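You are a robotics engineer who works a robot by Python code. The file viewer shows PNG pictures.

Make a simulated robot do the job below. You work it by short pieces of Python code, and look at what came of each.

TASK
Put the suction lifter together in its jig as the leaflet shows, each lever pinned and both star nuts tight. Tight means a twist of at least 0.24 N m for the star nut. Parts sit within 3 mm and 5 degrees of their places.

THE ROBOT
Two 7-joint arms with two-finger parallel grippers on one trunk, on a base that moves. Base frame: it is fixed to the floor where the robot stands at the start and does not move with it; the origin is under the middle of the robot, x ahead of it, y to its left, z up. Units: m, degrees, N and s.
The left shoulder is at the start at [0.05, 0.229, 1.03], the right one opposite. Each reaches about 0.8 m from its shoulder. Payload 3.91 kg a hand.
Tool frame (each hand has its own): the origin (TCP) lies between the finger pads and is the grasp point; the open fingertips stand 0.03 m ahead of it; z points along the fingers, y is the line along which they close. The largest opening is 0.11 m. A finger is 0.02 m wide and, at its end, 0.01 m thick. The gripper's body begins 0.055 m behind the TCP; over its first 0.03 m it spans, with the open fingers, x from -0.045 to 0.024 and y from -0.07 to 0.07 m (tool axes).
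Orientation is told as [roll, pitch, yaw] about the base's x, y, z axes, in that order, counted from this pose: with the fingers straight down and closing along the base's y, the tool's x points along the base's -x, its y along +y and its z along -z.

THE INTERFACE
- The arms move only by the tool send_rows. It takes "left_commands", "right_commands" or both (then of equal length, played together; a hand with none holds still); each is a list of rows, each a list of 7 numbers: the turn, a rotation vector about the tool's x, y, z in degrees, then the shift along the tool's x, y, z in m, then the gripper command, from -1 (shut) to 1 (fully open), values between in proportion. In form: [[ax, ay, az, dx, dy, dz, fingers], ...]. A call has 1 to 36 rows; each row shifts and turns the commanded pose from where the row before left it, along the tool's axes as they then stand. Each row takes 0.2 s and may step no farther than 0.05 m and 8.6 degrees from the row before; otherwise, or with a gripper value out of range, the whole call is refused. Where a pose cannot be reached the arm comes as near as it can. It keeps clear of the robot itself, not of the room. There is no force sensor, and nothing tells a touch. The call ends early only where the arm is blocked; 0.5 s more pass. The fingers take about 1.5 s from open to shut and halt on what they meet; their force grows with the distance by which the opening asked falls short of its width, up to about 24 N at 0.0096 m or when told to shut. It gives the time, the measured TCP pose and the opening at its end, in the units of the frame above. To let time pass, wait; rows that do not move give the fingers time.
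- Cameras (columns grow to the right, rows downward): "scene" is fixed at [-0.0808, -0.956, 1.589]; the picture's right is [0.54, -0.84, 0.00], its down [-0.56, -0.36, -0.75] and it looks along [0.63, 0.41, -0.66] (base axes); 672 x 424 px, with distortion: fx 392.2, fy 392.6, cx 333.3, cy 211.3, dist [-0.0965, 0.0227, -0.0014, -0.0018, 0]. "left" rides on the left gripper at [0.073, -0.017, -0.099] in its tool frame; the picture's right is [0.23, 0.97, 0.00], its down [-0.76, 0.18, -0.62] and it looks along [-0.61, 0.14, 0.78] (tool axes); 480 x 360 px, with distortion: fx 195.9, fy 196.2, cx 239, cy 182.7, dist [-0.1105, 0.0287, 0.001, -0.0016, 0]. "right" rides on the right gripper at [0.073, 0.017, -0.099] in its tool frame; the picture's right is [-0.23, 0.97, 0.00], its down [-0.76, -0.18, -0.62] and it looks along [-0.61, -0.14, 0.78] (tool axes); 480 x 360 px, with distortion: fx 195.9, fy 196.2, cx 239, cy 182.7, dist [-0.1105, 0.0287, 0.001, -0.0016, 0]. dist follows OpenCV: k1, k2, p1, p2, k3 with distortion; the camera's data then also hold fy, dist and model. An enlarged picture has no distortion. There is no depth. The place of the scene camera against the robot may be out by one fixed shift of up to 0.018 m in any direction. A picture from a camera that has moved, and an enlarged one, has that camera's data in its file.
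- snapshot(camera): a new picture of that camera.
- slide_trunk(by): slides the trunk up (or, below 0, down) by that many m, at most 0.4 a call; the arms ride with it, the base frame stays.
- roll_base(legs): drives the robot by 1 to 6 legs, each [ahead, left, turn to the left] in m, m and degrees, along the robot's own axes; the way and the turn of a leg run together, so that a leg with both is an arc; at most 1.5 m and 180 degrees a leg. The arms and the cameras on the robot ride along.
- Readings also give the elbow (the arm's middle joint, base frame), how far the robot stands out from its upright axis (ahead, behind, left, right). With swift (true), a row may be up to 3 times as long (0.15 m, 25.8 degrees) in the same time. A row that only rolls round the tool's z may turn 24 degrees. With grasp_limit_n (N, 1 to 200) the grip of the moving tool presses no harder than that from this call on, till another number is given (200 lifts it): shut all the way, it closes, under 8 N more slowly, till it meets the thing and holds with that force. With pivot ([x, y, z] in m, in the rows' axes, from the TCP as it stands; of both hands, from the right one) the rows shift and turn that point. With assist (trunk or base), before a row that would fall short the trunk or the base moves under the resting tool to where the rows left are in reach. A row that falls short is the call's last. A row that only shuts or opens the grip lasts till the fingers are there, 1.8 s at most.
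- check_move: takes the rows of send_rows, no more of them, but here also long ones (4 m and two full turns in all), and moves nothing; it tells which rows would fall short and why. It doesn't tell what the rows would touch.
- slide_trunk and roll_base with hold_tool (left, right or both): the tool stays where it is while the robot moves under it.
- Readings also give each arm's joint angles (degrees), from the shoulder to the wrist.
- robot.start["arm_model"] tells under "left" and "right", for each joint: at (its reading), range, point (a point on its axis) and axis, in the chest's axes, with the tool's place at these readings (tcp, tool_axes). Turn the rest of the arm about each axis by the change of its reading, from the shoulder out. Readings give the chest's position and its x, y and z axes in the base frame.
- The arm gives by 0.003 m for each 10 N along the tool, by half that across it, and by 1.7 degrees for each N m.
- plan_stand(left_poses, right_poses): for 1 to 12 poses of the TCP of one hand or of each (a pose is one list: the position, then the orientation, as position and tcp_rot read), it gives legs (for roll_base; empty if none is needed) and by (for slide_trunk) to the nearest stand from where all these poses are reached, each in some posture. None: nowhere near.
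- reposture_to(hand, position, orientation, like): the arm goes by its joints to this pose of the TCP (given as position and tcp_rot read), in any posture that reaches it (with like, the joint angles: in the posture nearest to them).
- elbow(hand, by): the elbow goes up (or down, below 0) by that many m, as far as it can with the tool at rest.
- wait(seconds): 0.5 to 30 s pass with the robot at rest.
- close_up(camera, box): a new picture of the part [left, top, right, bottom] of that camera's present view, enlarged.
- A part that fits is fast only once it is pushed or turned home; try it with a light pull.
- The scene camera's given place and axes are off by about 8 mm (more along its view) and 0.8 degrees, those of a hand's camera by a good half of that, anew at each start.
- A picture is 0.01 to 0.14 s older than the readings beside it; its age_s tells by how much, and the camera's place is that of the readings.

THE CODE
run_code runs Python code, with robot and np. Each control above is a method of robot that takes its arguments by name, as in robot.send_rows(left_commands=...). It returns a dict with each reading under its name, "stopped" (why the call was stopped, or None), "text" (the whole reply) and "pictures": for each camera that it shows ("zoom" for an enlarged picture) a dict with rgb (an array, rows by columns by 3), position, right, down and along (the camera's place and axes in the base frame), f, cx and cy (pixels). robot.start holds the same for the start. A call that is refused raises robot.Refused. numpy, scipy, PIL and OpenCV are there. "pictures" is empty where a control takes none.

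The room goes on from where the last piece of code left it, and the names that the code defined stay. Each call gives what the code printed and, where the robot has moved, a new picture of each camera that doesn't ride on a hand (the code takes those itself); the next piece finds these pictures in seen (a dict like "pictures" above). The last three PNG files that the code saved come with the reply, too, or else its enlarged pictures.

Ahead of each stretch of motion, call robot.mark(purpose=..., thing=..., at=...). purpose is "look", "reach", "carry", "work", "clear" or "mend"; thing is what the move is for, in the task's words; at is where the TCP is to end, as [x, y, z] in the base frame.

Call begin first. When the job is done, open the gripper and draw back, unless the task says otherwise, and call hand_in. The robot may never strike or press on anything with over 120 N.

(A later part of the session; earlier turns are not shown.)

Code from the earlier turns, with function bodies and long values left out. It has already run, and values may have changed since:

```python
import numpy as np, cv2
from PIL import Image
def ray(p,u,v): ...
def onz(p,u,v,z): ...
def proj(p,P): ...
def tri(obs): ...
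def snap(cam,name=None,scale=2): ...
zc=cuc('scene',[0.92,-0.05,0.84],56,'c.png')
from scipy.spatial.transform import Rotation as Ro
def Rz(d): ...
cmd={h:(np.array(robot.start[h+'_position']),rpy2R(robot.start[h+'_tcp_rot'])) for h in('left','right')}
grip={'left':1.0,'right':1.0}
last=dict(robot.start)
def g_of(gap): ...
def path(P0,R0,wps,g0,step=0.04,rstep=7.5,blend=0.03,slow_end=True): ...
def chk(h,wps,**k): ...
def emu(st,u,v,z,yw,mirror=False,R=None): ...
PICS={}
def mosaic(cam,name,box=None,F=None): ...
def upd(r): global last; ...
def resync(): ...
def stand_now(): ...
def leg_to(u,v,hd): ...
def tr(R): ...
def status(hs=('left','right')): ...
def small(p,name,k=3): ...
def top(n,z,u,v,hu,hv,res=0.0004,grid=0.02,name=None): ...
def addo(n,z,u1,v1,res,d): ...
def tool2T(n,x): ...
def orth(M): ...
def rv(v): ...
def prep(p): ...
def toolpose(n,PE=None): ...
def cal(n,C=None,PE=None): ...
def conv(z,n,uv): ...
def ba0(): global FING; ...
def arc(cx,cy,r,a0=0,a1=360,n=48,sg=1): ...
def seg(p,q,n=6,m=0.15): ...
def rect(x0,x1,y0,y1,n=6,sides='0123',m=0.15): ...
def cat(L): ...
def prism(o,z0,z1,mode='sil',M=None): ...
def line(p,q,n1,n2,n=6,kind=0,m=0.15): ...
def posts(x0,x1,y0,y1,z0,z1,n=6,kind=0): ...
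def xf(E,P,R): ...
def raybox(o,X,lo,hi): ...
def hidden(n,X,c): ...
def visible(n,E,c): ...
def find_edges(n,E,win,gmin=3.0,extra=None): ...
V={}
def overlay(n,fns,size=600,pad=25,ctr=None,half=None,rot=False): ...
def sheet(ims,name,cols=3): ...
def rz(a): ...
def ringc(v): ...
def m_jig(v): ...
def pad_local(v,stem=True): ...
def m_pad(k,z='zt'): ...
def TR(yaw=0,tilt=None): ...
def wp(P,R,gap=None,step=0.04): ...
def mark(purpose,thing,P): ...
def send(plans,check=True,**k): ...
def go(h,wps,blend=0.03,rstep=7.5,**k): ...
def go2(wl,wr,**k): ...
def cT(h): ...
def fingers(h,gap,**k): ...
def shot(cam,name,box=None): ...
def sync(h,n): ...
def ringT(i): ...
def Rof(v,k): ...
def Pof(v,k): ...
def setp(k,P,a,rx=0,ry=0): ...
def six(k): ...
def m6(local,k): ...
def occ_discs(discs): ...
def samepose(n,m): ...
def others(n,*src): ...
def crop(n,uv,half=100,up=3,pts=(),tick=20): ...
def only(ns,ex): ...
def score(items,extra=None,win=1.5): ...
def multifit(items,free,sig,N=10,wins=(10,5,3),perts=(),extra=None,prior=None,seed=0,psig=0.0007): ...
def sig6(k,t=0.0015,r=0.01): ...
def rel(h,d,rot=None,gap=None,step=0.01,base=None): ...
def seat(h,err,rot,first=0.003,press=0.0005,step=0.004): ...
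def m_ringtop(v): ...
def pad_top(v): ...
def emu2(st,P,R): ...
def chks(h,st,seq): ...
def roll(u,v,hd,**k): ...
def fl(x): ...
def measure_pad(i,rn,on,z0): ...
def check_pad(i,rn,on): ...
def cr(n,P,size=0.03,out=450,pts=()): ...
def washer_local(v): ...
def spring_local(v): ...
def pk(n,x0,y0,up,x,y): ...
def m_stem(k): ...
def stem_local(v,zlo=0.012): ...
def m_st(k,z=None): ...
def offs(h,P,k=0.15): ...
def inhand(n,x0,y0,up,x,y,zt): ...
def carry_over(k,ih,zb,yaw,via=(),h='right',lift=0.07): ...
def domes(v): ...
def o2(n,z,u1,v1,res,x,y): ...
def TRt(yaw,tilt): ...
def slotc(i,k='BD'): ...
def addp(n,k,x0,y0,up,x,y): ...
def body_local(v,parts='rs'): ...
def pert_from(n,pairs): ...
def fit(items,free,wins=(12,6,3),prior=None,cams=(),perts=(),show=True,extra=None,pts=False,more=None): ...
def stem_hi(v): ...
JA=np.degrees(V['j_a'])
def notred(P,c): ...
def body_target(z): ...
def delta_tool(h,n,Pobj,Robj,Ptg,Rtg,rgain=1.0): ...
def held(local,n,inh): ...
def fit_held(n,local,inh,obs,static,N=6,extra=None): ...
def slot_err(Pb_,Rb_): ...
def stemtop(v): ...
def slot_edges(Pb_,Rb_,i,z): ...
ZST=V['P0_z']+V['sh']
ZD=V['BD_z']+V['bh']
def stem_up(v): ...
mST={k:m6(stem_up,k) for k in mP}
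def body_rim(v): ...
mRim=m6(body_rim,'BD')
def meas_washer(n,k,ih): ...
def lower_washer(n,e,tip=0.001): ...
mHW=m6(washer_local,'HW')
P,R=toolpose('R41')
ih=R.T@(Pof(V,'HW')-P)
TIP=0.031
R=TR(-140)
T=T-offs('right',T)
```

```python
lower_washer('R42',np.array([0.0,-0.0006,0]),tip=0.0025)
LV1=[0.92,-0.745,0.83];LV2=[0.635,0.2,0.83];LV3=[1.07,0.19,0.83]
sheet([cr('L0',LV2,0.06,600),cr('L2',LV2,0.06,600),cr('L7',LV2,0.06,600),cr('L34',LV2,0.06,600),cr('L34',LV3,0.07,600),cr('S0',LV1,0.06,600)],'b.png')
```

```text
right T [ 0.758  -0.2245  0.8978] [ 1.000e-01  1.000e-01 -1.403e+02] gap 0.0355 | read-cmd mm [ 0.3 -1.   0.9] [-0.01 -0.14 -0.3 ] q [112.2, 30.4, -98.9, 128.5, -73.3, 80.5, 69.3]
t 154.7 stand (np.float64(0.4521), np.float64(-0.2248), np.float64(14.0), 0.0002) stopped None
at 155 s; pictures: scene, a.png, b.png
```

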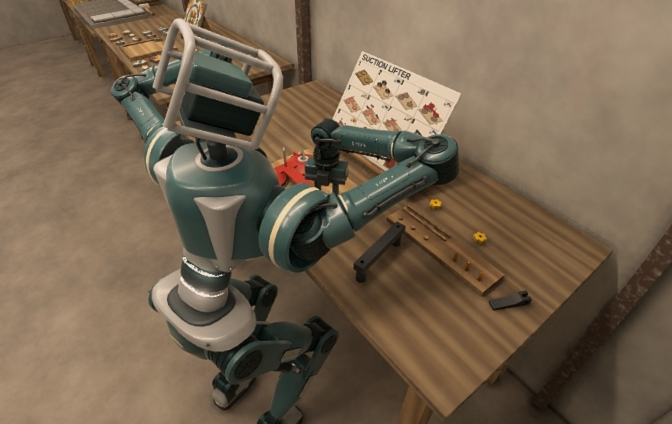

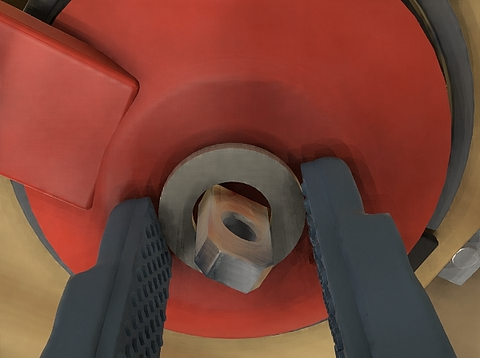

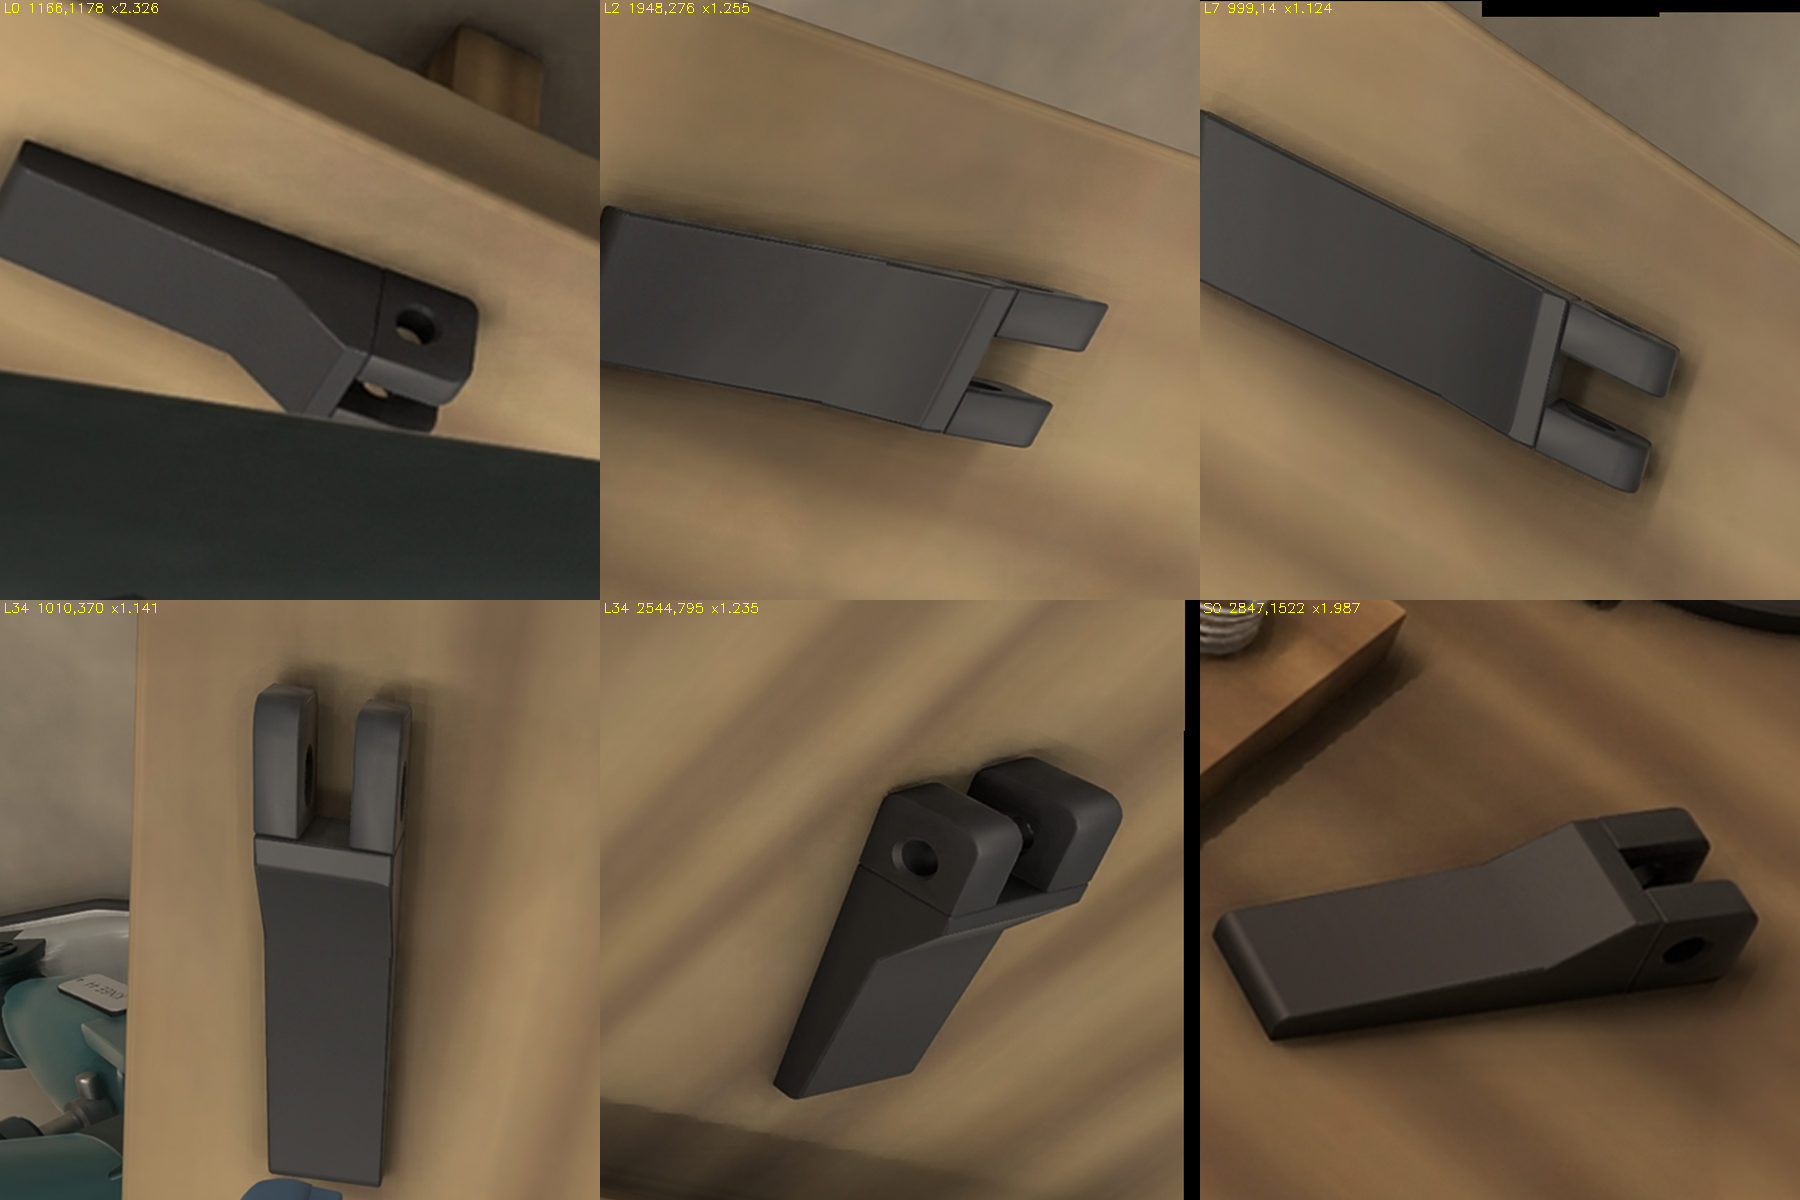

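```python
cL0=lambda x,y:pk('L0',1166,1178,2.326,x,y);cL2=lambda x,y:pk('L2',1948,276,1.255,x-600,y);cL7=lambda x,y:pk('L7',999,14,1.124,x-1200,y);cL34=lambda x,y:pk('L34',1010,370,1.141,x,y-600)
K={}
for k,ob in dict(seamN=[cL0(370,352),cL2(1016,290),cL7(1566,302),cL34(255,837)],seamF=[cL2(945,432),cL7(1534,447),cL34(391,853)],
  flatN=[cL0(346,346),cL2(992,287),cL7(1543,292),cL34(257,862)],kneeN=[cL0(278,280),cL2(886,262),cL7(1470,247)],
  tailN=[cL0(24,166),cL34(268,1168)],inN=[cL2(997,334),cL7(1560,350),cL34(297,838)],inF=[cL2(965,390),cL7(1548,404),cL34(351,846)]).items():
    K[k],e=tri(ob);print(k,K[k].round(4),np.round(e,4))
ex_=np.cross(K['seamF']-K['seamN'],[0,0,-1]);ex_[2]=0;ex_/=np.linalg.norm(ex_);ey_=np.cross([0,0,1],ex_);print(ex_)
def onplane(ob,P0,n):
    c,u,v=ob;d=ray(c,u,v);return c['position']+d*((P0-c['position'])@n)/(d@n)
O=(K['seamN']+K['seamF'])/2;O[2]=V['ZT']
for k in K: print(k,(np.array([ex_,ey_,[0,0,1]])@(K[k]-O)*1000).round(1))
for k,xy in dict(hole=(418,324),holeL=(396,318),holeR=(441,330),seamB=(386,269),frontB=(474,298),frontM=(475,340),tailB=(26,140)).items(): print(k,(np.array([ex_,ey_,[0,0,1]])@(onplane(cL0(*xy),K['seamN'],ey_)-O)*1000).round(1))
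# stem hole height from L1 (pad A on the table)
PA=np.array([V['A_u'],V['A_v'],V['zt']]);nA=rz(V['A_a'])@[0,1,0]
for xy in((334,318),(270,285),(400,350),(300,235),(368,402)): print('stem hole',(rz(V['A_a']).T@(onplane(pk('L1',78,59,2.609,*xy),PA+0.004*nA,nA)-PA)*1000).round(1))
```

```text
seamN [0.6278 0.2131 0.8428] [0.0007 0.0003 0.0006 0.0007]
seamF [0.6527 0.2157 0.8434] [0.0003 0.0002 0.0004]
flatN [0.6285 0.2085 0.8427] [0.0003 0.0002 0.0005 0.0005]
kneeN [0.6297 0.1926 0.832 ] [0.0005 0.0003 0.0002]
tailN [0.6332 0.1401 0.827 ] [0. 0.]
inN [0.6354 0.2144 0.8433] [0.0002 0.0005 0.0004]
inF [0.6451 0.2152 0.8425] [0.0004 0.0004 0.0004]
[-0.10368119  0.99461058  0.        ]
seamN [ 0.  12.5 24.2]
seamF [  0.  -12.5  24.8]
flatN [-4.6 12.3 24.1]
kneeN [-20.6  12.7  13.4]
tailN [-73.2  14.7   8.5]
inN [ 0.6  4.8 24.8]
inF [ 0.4 -4.9 23.9]
hole [ 9.5 12.5 12.5]
holeL [ 4.8 12.5 12.8]
holeR [14.4 12.5 12. ]
seamB [ 1.2 12.5  1. ]
frontB [20.5 12.5  0.7]
frontM [21.8 12.5 11.6]
tailB [-74.1  12.5  -0.4]
stem hole [ 0.1  4.  42.6]
stem hole [-1.8  4.  47.4]
stem hole [ 2.   4.  37.4]
stem hole [-5.2  4.  43.1]
stem hole [ 5.6  4.  42.2]
at 155 s; pictures: none, as the robot has not moved
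```

```python
V.update(lw=0.0125,lg=0.0048,lh=0.024,lz=0.012,ls=-0.0098,lf=0.0115,lt=-0.084,lk=-0.0305,lkz=0.013,ltz=0.008,lfl=-0.0145,lr=0.0048,lc=0.0012)
def circ_y(x,y,z,r,sy,n=14):
    a=np.linspace(0,2*np.pi,n,endpoint=False);N=np.tile([0,sy,0.],(n,1))
    return np.c_[x+r*np.cos(a),np.full(n,y),z+r*np.sin(a)],np.c_[-np.sin(a),np.zeros(n),np.cos(a)],N,N,np.full(n,1)
def lever_local(v,holes=True):
    w,g,h=v['lw'],v['lg'],v['lh'];L=[]
    segs=[((v['lt']+0.003,0.0003),(0.006,0.0003),12),((v['lf'],0.006),(v['lf'],h-0.006),3),((0.006,h),(v['lfl'],h),5),((v['lfl'],h),(v['lk'],v['lkz']),4),((v['lk'],v['lkz']),(v['lt']+0.003,v['ltz']),8)]
    for (a,b,n) in segs:
        d=np.array(b)-a;d/=np.linalg.norm(d);N=(d[1],0,-d[0])
        for s in(-1,1): L.append(line((a[0],s*w,a[1]),(b[0],s*w,b[1]),(0,s,0),N,n,0,0.08))
    for s in(-1,1):
        L.append(line((v['ls']+0.002,s*g,h),(0.006,s*g,h),(0,-s,0),(0,0,1),5,0,0.05))
        L.append(line((v['lf']-v['lc'],s*g,h-v['lc']),(v['lf']-v['lc'],s*w,h-v['lc']),(1,0,0.25),(0.25,0,1),3,0,0.25))
        L.append(line((v['lf']-v['lc'],s*g,v['lc']),(v['lf']-v['lc'],s*w,v['lc']),(1,0,-0.25),(0.25,0,-1),3,0,0.25))
        if holes: L.append(circ_y(0,s*w,v['lz'],v['lr'],s))
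    L.append(line((v['ls'],-g,h),(v['ls'],g,h),(1,0,0),(0,0,1),4,1,0.2))
    L.append(line((v['lt']+0.0006,-w,v['ltz']-0.0006),(v['lt']+0.0006,w,v['ltz']-0.0006),(-1,0,0),(0,0,1),6,0))
    L.append(line((v['lt'],-w,0.0005),(v['lt'],w,0.0005),(-1,0,0),(0,0,-1),6,0))
    return cat(L)
setp('L2',O+ex_*0.0098,np.arctan2(ex_[1],ex_[0]));mL={'L2':m6(lever_local,'L2')}
PL=['L0','L2','L7','L34']
multifit([(mL['L2'],PL)],['L2_u','L2_v','L2_a'],sig6('L2',0.0007,0.015),N=6)
fit([(mL['L2'],PL)],['L2_u','L2_v','L2_a','lw','lg','lh','lz','ls','lf','lt','lk','lkz','ltz','lr'],wins=(5,3),perts=['L0','L34'],prior={'lf':(0.0115,0.0005),'lk':(-0.0305,0.0005)})
c=cal('L34');h3=tri([pk('L34',2544,795,1.235,915-600,858-600),(cal('S0'),*conv(zc,'S0',(1247/2,391/2)))]);print('L3 hole',h3)
a=onz(c,*pk('L34',2544,795,1.235,790-600,1092-600)[1:],V['ZT']+0.007);print(a)
X=h3[0];dx=X-a;an=np.arctan2(dx[1],dx[0]);setp('L3',[*(X-rz(an)@[0,0.0125,0])[:2],V['ZT']],an)
a=onz(cal('S0'),*pk('S0',2847,1522,1.987,1687-1200,948-600)[1:],V['ZT']+0.0125);b=onz(cal('S0'),*pk('S0',2847,1522,1.987,1275-1200,1040-600)[1:],V['ZT']);an=np.arctan2(*(a-b)[1::-1]);setp('L1',[*(a+rz(an)@[0,0.0125,0])[:2],V['ZT']],an)
for k,ps in(('L3',['L34']),('L1',['S0','R1','L1'])):
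    mL[k]=m6(lever_local,k);multifit([(mL[k],ps)],[k+'_u',k+'_v',k+'_a'],sig6(k,0.001,0.02),N=8)
sheet([overlay(n,[mL[k]],600) for n,k in(('L0','L2'),('L7','L2'),('L34','L2'),('L34','L3'),('S0','L1'),('R1','L1'))],'a.png')
```

```text
scores [103, 102, 103, 100, 103, 103]
L2_u=639.52(0.05) L2_v=223.58(0.11) L2_a=95.05(0.09)
L0:12/0.20 L2:67/0.65 L7:61/1.10 L34:49/1.87
L2_u=639.73(0.07) L2_v=223.99(0.28) L2_a=94.71(0.08) lw=12.62(0.05) lg=4.92(0.11) lh=24.46(0.33) lz=10.03(1.09) ls=-9.85(0.29) lf=11.29(0.33) lt=-84.38(0.33) lk=-30.53(0.49) lkz=13.07(1.06) ltz=8.72(0.53) lr=4.19(0.32)
{'L0': [-0.4, -0.1, -0.5], 'L34': [0.9, 0.6, -0.3]}
L0:12/0.17 L2:67/0.63 L7:61/0.21 L34:56/0.37
L3 hole (array([1.06626637, 0.20032056, 0.82975902]), [np.float64(0.0014954535573002174), np.float64(0.0014954535573003171)])
[1.10533408 0.13433801 0.8255887 ]
scores [19, 19, 18, 19, 26, 25, 26, 26]
L3_u=1071.75(0.20) L3_v=208.87(0.16) L3_a=123.59(0.27)
L34:59/1.54
scores [116, 117, 116, 117, 116, 115, 116, 117]
L1_u=944.11(0.12) L1_v=-763.24(0.11) L1_a=-28.54(0.16)
S0:64/0.58 R1:57/0.86 L1:65/0.68
at 155 s; pictures: a.png
```

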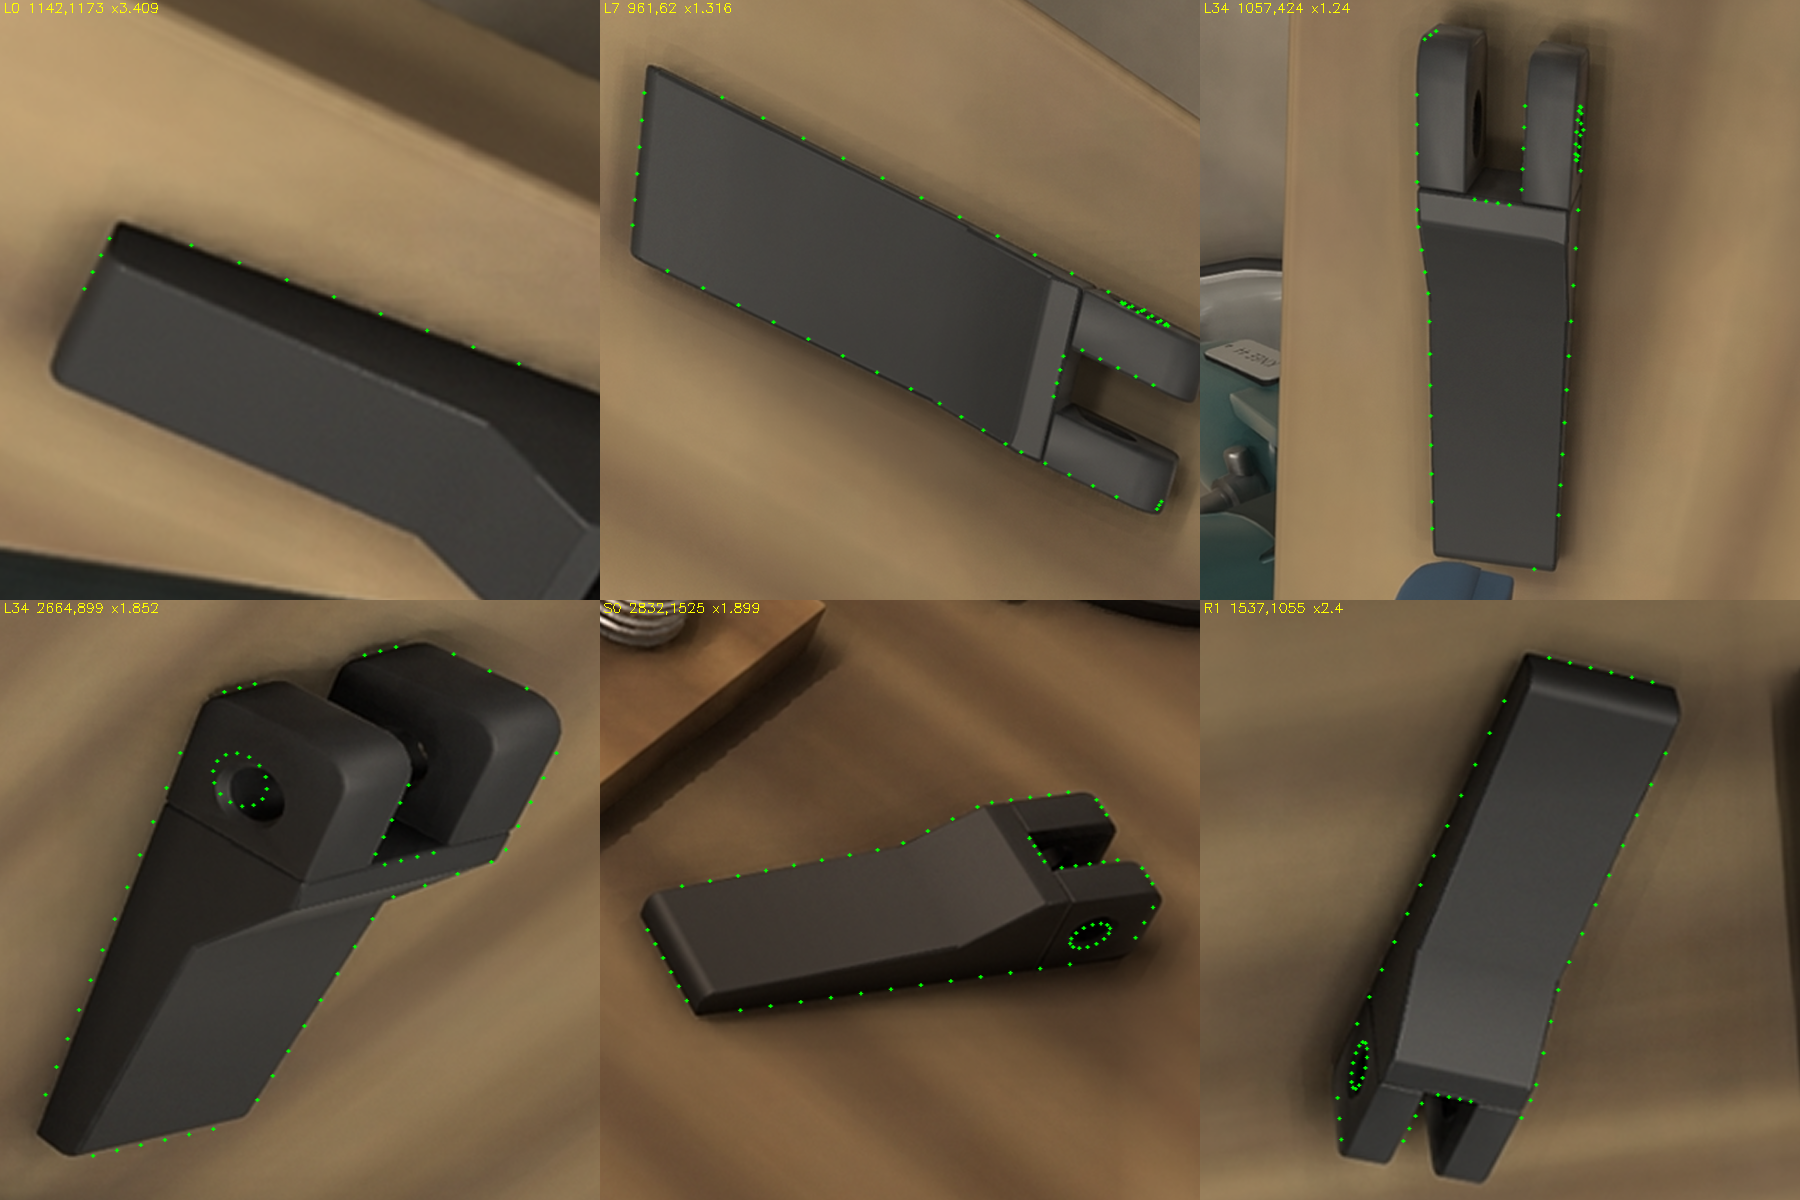

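```python
V.update(lz=0.0123,lr=0.0048)
LX=-0.033
def lever_grasp(k,x=LX,tip=0.0025):
    P=Pof(V,k)+Rof(V,k)@[x,0,0];P[2]=V['ZT']+tip+TIP;return P,TR(np.degrees(V[k+'_a'])+180)
def lever_place(k,x=LX,tip=0.0025):
    a=JA+90 if k=='P0' else JA-90
    P=np.array([V[k+'_u'],V[k+'_v'],ZD+0.003+tip+TIP])+Rz(a)@[x,0,0];return P,TR(a+180)
P1g,R1g=lever_grasp('L1');P2g,R2g=lever_grasp('L2');P1p,R1p=lever_place('P0');P2p,R2p=lever_place('P1')
print(P1g,P2g,P1p,P2p)
wr=[rel('right',[0,0,0.065],step=0.025),wp([0.87,-0.5,0.965],TR(-175),0.045,0.045),wp(P1g+[0,0,0.08],R1g,0.045,0.04),wp(P1g+[0,0,0.035],R1g,0.045,0.02)]
wl=[wp(P2g+[0,0,0.09],R2g,0.045,0.025),wp(P2g+[0,0,0.035],R2g,0.045,0.02)]
print(chk('right',wr+[wp(P1g,R1g),wp(P1g+[0,0,0.1],R1g),wp([0.85,-0.5,0.96],TR(-150)),wp(P1p+[0,0,0.05],R1p),wp(P1p,R1p)]))
print(chk('left',wl+[wp(P2g,R2g),wp(P2g+[0,0,0.1],R2g),wp([0.68,0.15,0.96],TR(180))]))
```

```text
[ 0.91512007 -0.74747481  0.8520887 ] [0.64244232 0.19110351 0.8520887 ] [ 0.75893352 -0.25709153  0.90191395] [0.69500303 0.03464066 0.90191395]
every row is in reach
every row is in reach
at 155 s; pictures: scene
```

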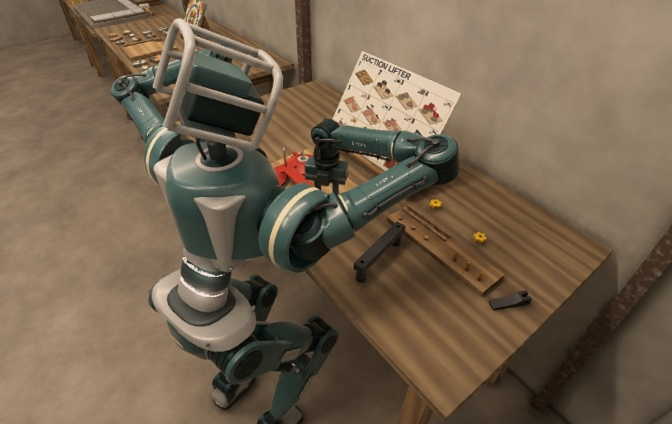

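```python
mark('clear','third washer',[V['P0_u'],V['P0_v'],0.965])
fingers('right',0.046)
mark('reach','levers',P1g)
pl=path(*cmd['left'],wl,grip['left']);pr=path(*cmd['right'],wr,grip['right'])
pl=[(cmd['left'][0],cmd['left'][1],grip['left'])]*max(0,len(pr)-len(pl))+pl
send({'left':pl,'right':pr})
shot('right','R43',[110,30,370,230]);shot('left','L43',[110,30,370,230])
for n,k in(('R43','L1'),('L43','L2')):
    multifit([(mL[k],[n])],[],{},N=8,perts=[n],psig=0.001,wins=(15,8,3))
fit([(mL['L2'],['L2','L7','L34','L43']),(mL['L1'],['S0','R1','L1','R43'])],['L2_u','L2_v','L2_a','L1_u','L1_v','L1_a','lw','lg','lh','ls','lf','lt','lk','lkz','ltz'],wins=(5,3),perts=['R43','L43','L34'],prior={'lf':(0.0115,0.0005),'lk':(-0.0305,0.0005)})
sheet([overlay('R43',[mL['L1']],700,pad=60),overlay('L43',[mL['L2']],700,pad=60)],'a.png',2)
```

```text
right T [ 0.7579 -0.2245  0.8978] [ 1.000e-01  1.000e-01 -1.402e+02] gap 0.0463 | read-cmd mm [ 0.2 -1.1  0.9] [-0.01 -0.14 -0.2 ] q [112.2, 30.4, -98.9, 128.5, -73.3, 80.5, 69.3]
t 155.3 stand (np.float64(0.4521), np.float64(-0.2248), np.float64(14.0), 0.0002) stopped None
left T [0.6436 0.1895 0.8865] [  0.1   0.1 -85.3] gap 0.0452 | read-cmd mm [ 1.1 -1.6 -0.6] [ 0.11 -0.09 -0.01] q [139.2, 94.0, -126.6, 134.3, -83.4, 101.0, 122.9]
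right T [ 0.9145 -0.748   0.8866] [  0.2   0.  151.1] gap 0.0457 | read-cmd mm [-0.6 -0.5 -0.5] [-0.18  0.1  -0.36] q [108.0, 95.6, -97.1, 84.2, -92.9, 100.6, 31.2]
t 159.5 stand (np.float64(0.4521), np.float64(-0.2248), np.float64(14.0), -0.0006) stopped None
scores [36, 39, 36, 37, 39, 39, 39, 36]
{'R43': [-0.4, 0.2, -0.5]}
R43:60/0.73
scores [38, 38, 39, 38, 41, 41, 41, 38]
{'L43': [-0.5, -0.9, -0.3]}
L43:61/0.50
L2_u=639.75(0.06) L2_v=224.07(0.22) L2_a=94.67(0.08) L1_u=944.29(0.19) L1_v=-763.41(0.12) L1_a=-28.60(0.09) lw=12.80(0.04) lg=4.74(0.06) lh=23.67(0.17) ls=-9.64(0.22) lf=11.72(0.22) lt=-84.63(0.24) lk=-30.51(0.45) lkz=12.63(0.38) ltz=8.04(0.32)
{'R43': [0.2, -0.3, -0.1], 'L43': [-0.6, -0.3, 0.1], 'L34': [0.9, 0.5, -0.3]}
L2:67/0.93 L7:61/0.72 L34:56/0.80 L43:61/0.36 S0:63/0.28 R1:57/0.47 L1:67/0.34 R43:61/0.51
at 160 s; pictures: scene, a.png
```

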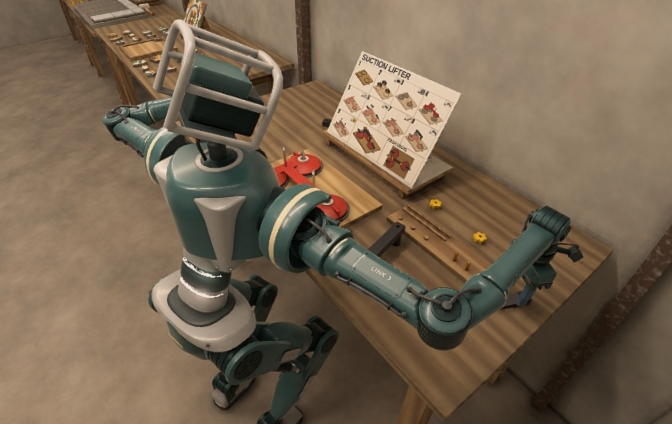

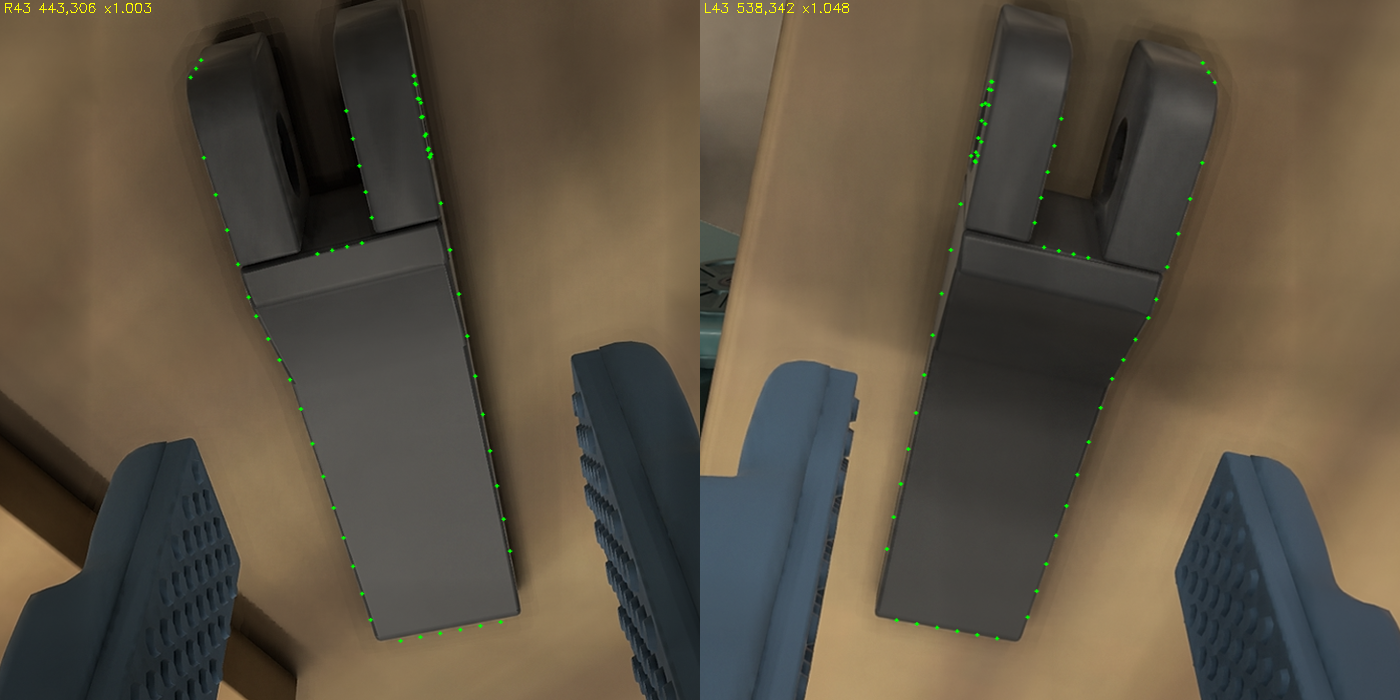

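```python
def to_target(h,n,P,R,first=0.4,step=0.01,gap=None):
    Pt_,Rt_=toolpose(n);d=np.array(P)-Pt_;dr=Ro.from_matrix(R@Rt_.T).as_rotvec(degrees=True);dr[:2]*=0.5;print(h,(d*1000).round(1),dr.round(2))
    return [rel(h,[d[0],d[1],d[2]*first],dr,gap,step),rel(h,d,dr,gap,step*0.8)]
P1g,R1g=lever_grasp('L1');P2g,R2g=lever_grasp('L2')
go2(to_target('left','L43',P2g,R2g,gap=0.038),to_target('right','R43',P1g,R1g,gap=0.038))
a=snap('left');b=snap('right');Image.fromarray(np.hstack([a['rgb'][:240],b['rgb'][:240]])).save('a.png')
```

```text
left [ -0.9   1.4 -33.9] [-0.09 -0.   -0.03]
right [  0.9   1.1 -33.9] [0.07 0.01 0.31]
left T [0.6429 0.1906 0.8546] [  0.    0.1 -85.3] gap 0.0382 | read-cmd mm [ 1.4 -1.9  1.4] [0.19 0.01 0.02] q [134.3, 95.4, -129.0, 135.1, -89.0, 96.4, 121.9]
right T [ 0.9144 -0.747   0.8533] [-0.000e+00  1.000e-01  1.517e+02] gap 0.0376 | read-cmd mm [-1.7 -0.6  0.2] [-0.12 -0.1  -0.07] q [105.4, 96.2, -100.9, 84.7, -91.9, 94.2, 30.9]
t 161.2 stand (np.float64(0.4521), np.float64(-0.2248), np.float64(14.0), -0.0005) stopped None
at 161 s; pictures: scene, a.png
```

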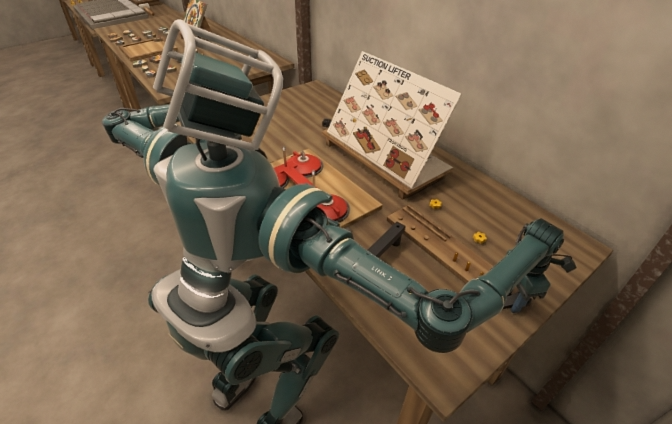

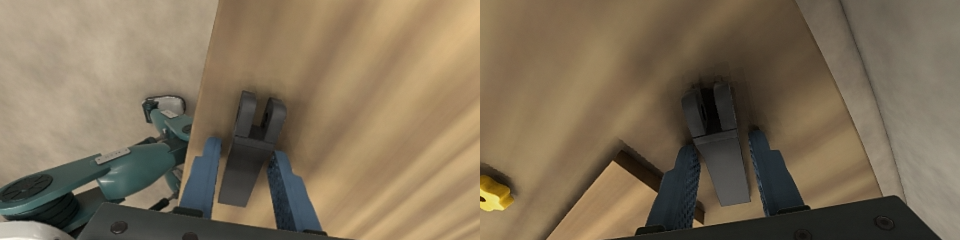

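```python
send({h:[(cmd[h][0],cmd[h][1],-1.0)] for h in cmd},check=False,grasp_limit_n=200)
assert all(0.021<last[h+'_finger_gap']<0.028 for h in cmd)
zg={h:last[h+'_position'][2]-V['ZT'] for h in cmd}
Tr=np.array([*P1p[:2],ZST+0.004+zg['right']]);Tr-=offs('right',Tr)
Tl=np.array([*P2p[:2],ZST+0.004+zg['left']]);Tl-=offs('left',Tl)
wr=[rel('right',[0,0,0.015],step=0.012),rel('right',[-0.005,0.01,0.10],step=0.03),wp([0.85,-0.5,0.965],TR(-150),None,0.04),wp(Tr+[0,0,0.03],R1p,None,0.04),wp(Tr+[0,0,0.005],R1p,None,0.013),wp(Tr,R1p,None,0.005)]
wl=[rel('left',[0,0,0.015],step=0.012),wp([0.645,0.19,0.93],TR(255),None,0.03),wp([0.67,0.14,0.965],TR(175),None,0.04),wp(Tl+[0,0,0.03],R2p,None,0.04),wp(Tl+[0,0,0.005],R2p,None,0.013),wp(Tl,R2p,None,0.005)]
mark('carry','levers',P1p)
send({'left':path(*cmd['left'],wl,-1.0,rstep=8.3,blend=0.025),'right':path(*cmd['right'],wr,-1.0,blend=0.025)})
shot('right','R44',[90,0,390,230]);shot('left','L44',[90,0,390,230])
small(PICS['R44'],'a.png',2);small(PICS['L44'],'b.png',2)
```

```text
left T [0.6429 0.1907 0.8548] [  0.1   0.1 -85.3] gap 0.0253 | read-cmd mm [ 1.3 -1.8  1.6] [ 0.2  -0.09  0.02] q [134.3, 95.4, -129.0, 135.1, -89.1, 96.4, 121.9]
right T [ 0.9143 -0.7469  0.8535] [-0.000e+00  1.000e-01  1.517e+02] gap 0.0253 | read-cmd mm [-1.7 -0.5  0.4] [-0.12 -0.1  -0.07] q [105.4, 96.2, -100.9, 84.7, -91.9, 94.2, 30.9]
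t 162.2 stand (np.float64(0.4521), np.float64(-0.2248), np.float64(14.0), -0.0003) stopped None
left T [0.6947 0.0362 0.9339] [-0.3  0.1 89.7] gap 0.0253 | read-cmd mm [0.6 1.5 0.5] [-0.1  -0.3   0.24] q [125.1, 57.5, -105.5, 135.4, -67.1, 87.2, -29.4]
right T [ 0.7571 -0.2574  0.9348] [  0.1   0.2 -90.7] gap 0.0253 | read-cmd mm [-0.7 -0.9  2.5] [ 0.2  -0.1  -0.16] q [108.7, 38.3, -87.2, 131.4, -69.5, 90.9, 18.2]
t 168.0 stand (np.float64(0.4521), np.float64(-0.2248), np.float64(14.0), -0.0003) stopped None
at 168 s; pictures: scene, a.png, b.png
```

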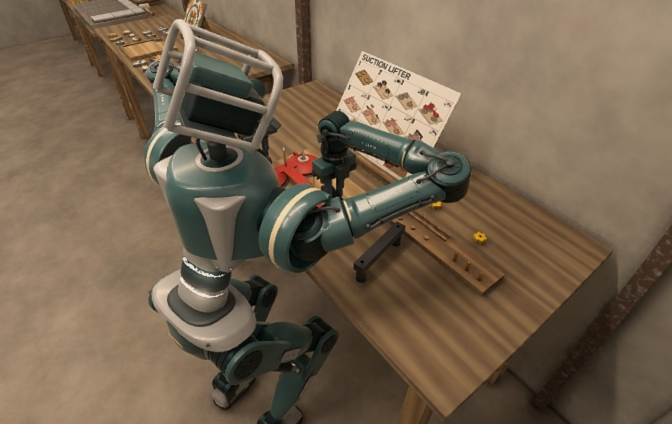

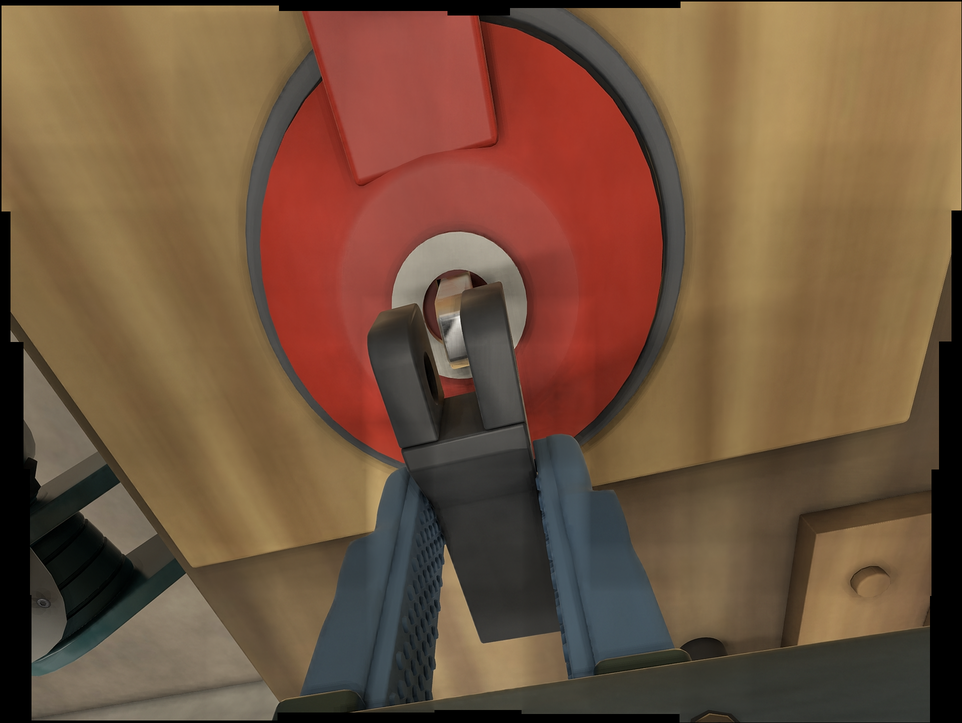

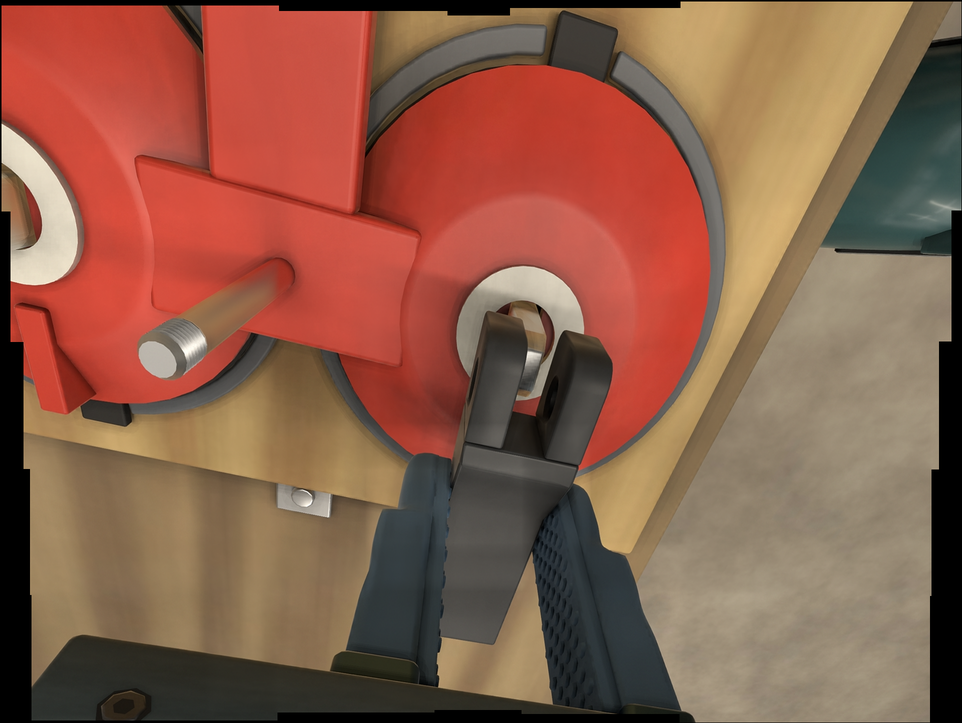

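```python
def notdark(P,c):
    uv=proj(c,P);h,w=c['rgb'].shape[:2];px=c['rgb'][np.clip(uv[:,1],0,h-1).astype(int),np.clip(uv[:,0],0,w-1).astype(int)].astype(float);return np.ones(len(P),bool)
def lever_occ(k):
    def ex(P,c):
        R=Rof(V,k);o=R.T@(c['position']-Pof(V,k));Y=(P-Pof(V,k))@R;m=np.zeros(len(P),bool);w,g=V['lw']+0.0004,V['lg']-0.0004
        for lo,hi in(([-0.01,g,0],[0.012,w,0.024]),([-0.01,-w,0],[0.012,-g,0.024]),([-0.03,-w,0],[-0.0094,w,0.024]),([-0.085,-w,0],[-0.03,w,0.012])): m|=raybox(o,Y,lo,hi)
        return ~m
    return ex
def meas_lever(n,k,hk,zg_,fitstem=True):
    P,R=toolpose(n);setp(hk,P+R@[-LX,0,zg_],np.arctan2(R[1,0],R[0,0]));mh=m6(lever_local,hk)
    multifit([(m_ringtop,[n]),(mRim,[n])],[],{},N=6,perts=[n],psig=0.001,extra=lever_occ(hk))
    P,R=toolpose(n);setp(hk,P+R@[-LX,0,zg_],np.arctan2(R[1,0],R[0,0]))
    multifit([(mh,[n])],six(hk),sig6(hk,0.0008,0.005),N=8,wins=(12,6,3),prior={hk+'_rx':(0,0.005),hk+'_ry':(0,0.005),hk+'_z':(V[hk+'_z'],0.001)})
    if fitstem: multifit([(mST[k],[n])],[k+'_u',k+'_v'],sig6(k,0.0003),N=4,wins=(6,3),extra=lever_occ(hk),prior={k+'_u':(V[k+'_u'],0.0005),k+'_v':(V[k+'_v'],0.0005)})
    e=Pof(V,hk)-[V[k+'_u'],V[k+'_v'],ZD+0.003];print(k,'lever - seat',(e*1000).round(2),'yaw',(np.degrees(V[hk+'_a'])-JA)%180-90,'in tool',(R.T@(Pof(V,hk)-P)*1000).round(2))
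    return e,overlay(n,[mh,mST[k]],700,ctr=Pof(V,hk)+[0,0,0.005],half=230)
eR,i1=meas_lever('R44','P0','HR',zg['right']);eL,i2=meas_lever('L44','P1','HL',zg['left']);sheet([i1,i2],'a.png',2)
```

```text
scores [63, 63, 63, 63, 28, 18]
{'R44': [0.6, -0.1, 0.2]}
R44:52/0.22 R44:23/0.54
scores [35, 36, 27, 33, 33, 34, 35, 30]
HR_u=758.64(0.07) HR_v=-224.44(0.12) HR_z=900.46(0.25) HR_a=88.95(0.11) HR_rx=0.27(0.14) HR_ry=-0.05(0.21)
R44:46/0.31
scores [13, 13, 13, 13]
P0_u=759.76(0.07) P0_v=-223.72(0.11)
R44:16/0.17
P0 lever - seat [-1.12 -0.72 32.04] yaw -0.5122556761575368 in tool [33.09 -0.08 33.45]
scores [57, 56, 57, 56, 56, 30]
{'L44': [0.1, -0.4, -0.2]}
L44:70/0.43 L44:31/1.59
scores [27, 27, 27, 30, 26, 27, 29, 27]
HL_u=694.46(0.11) HL_v=1.40(0.15) HL_z=899.35(0.30) HL_a=-90.32(0.11) HL_rx=-0.04(0.16) HL_ry=0.07(0.24)
L44:45/0.45
scores [12, 12, 12, 12]
P1_u=695.01(0.11) P1_v=2.36(0.15)
L44:14/0.24
P1 lever - seat [-0.56 -0.96 30.94] yaw 0.2136178815950842 in tool [33.33  0.32 34.74]
at 168 s; pictures: a.png
```

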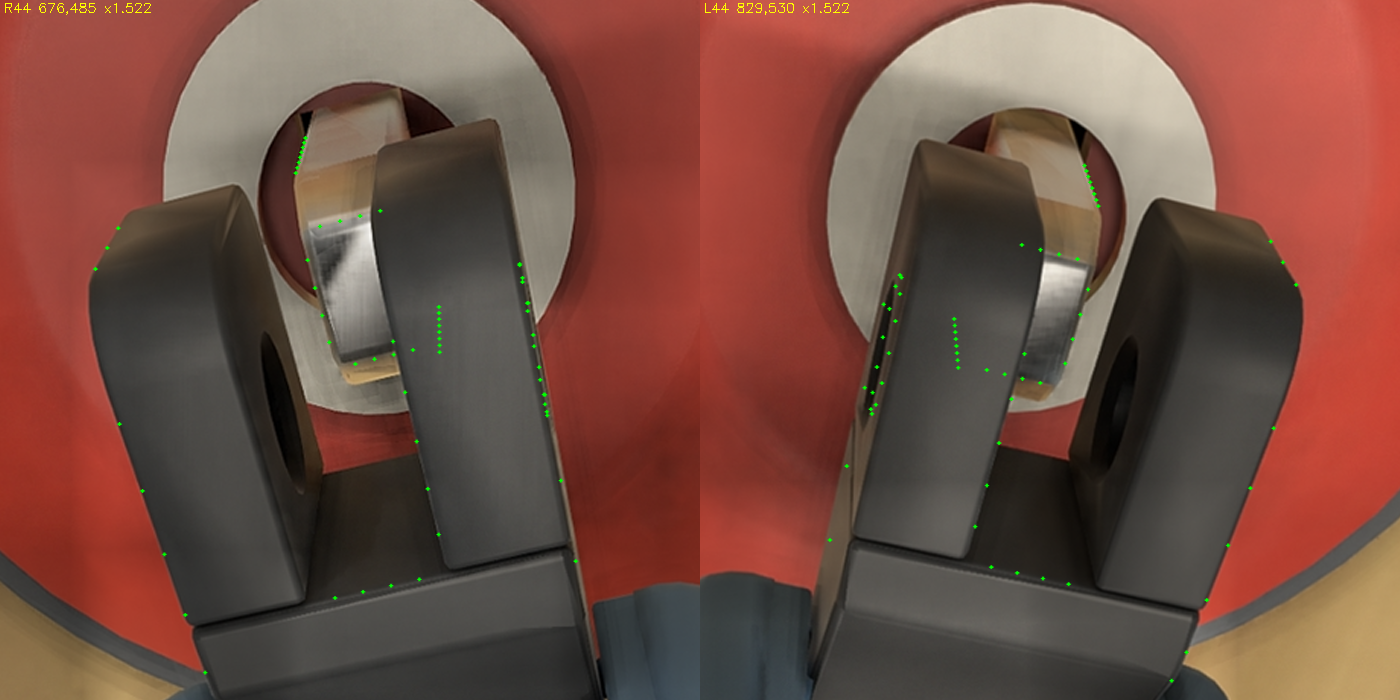

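```python
def pivot_rel(h,hk,e,dz,yaw,step=0.003):
    # turn about the lever's hole so the hole shifts by -e only
    Pc,Rc=cT(h);arm=Rc@[-LX,0,0];return rel(h,np.array([-e[0],-e[1],dz])-(Rz(yaw)@arm-arm),[0,0,yaw],None,step)
go2([pivot_rel('left','HL',eL*0.9,-(eL[2]-0.0272),-0.15)],[pivot_rel('right','HR',eR*0.9,-(eR[2]-0.0272),0.35)])
shot('right','R45',[90,0,390,230]);shot('left','L45',[90,0,390,230])
zg={'right':0.0337,'left':0.0348}
eR,i1=meas_lever('R45','P0','HR',zg['right']);eL,i2=meas_lever('L45','P1','HL',zg['left']);sheet([i1,i2],'a.png',2)
```

```text
left T [0.696  0.0364 0.9303] [-0.1 -0.1 89.3] gap 0.0253 | read-cmd mm [1.4 0.8 0.7] [ 0.1  -0.1  -0.01] q [124.4, 57.5, -105.9, 135.4, -67.9, 86.9, -29.7]
right T [ 0.7605 -0.2571  0.9295] [  0.2   0.2 -90.1] gap 0.0253 | read-cmd mm [ 1.4 -1.3  2. ] [ 0.2  -0.2   0.09] q [108.1, 38.3, -87.6, 131.4, -70.5, 90.6, 17.6]
t 168.8 stand (np.float64(0.4521), np.float64(-0.2248), np.float64(14.0), -0.0003) stopped None
scores [63, 62, 62, 62, 63, 34]
{'R45': [-0.3, -0.4, -0.0]}
R45:53/0.23 R45:23/0.54
scores [36, 35, 35, 33, 35, 36, 37, 36]
HR_u=760.28(0.08) HR_v=-224.40(0.12) HR_z=895.52(0.24) HR_a=89.45(0.11) HR_rx=0.34(0.14) HR_ry=-0.06(0.22)
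R45:46/0.40
scores [14, 14, 14, 14]
P0_u=759.97(0.08) P0_v=-223.59(0.09)
R45:18/0.20
P0 lever - seat [ 0.31 -0.81 27.11] yaw -0.016634800391258864 in tool [33.12 -0.07 33.36]
scores [57, 58, 58, 26, 58, 58]
{'L45': [-0.5, -0.5, 0.0]}
L45:67/0.45 L45:28/1.63
scores [32, 32, 32, 25, 32, 32, 32, 32]
HL_u=695.48(0.07) HL_v=2.46(0.21) HL_z=895.83(0.35) HL_a=-90.44(0.14) HL_rx=-0.14(0.27) HL_ry=-0.17(0.23)
L45:45/0.38
scores [13, 13, 13, 13]
P1_u=694.91(0.09) P1_v=2.51(0.13)
L45:16/0.06
P1 lever - seat [ 0.57 -0.05 27.41] yaw 0.09977825032207477 in tool [33.42 -0.21 33.59]
at 169 s; pictures: scene, a.png
```

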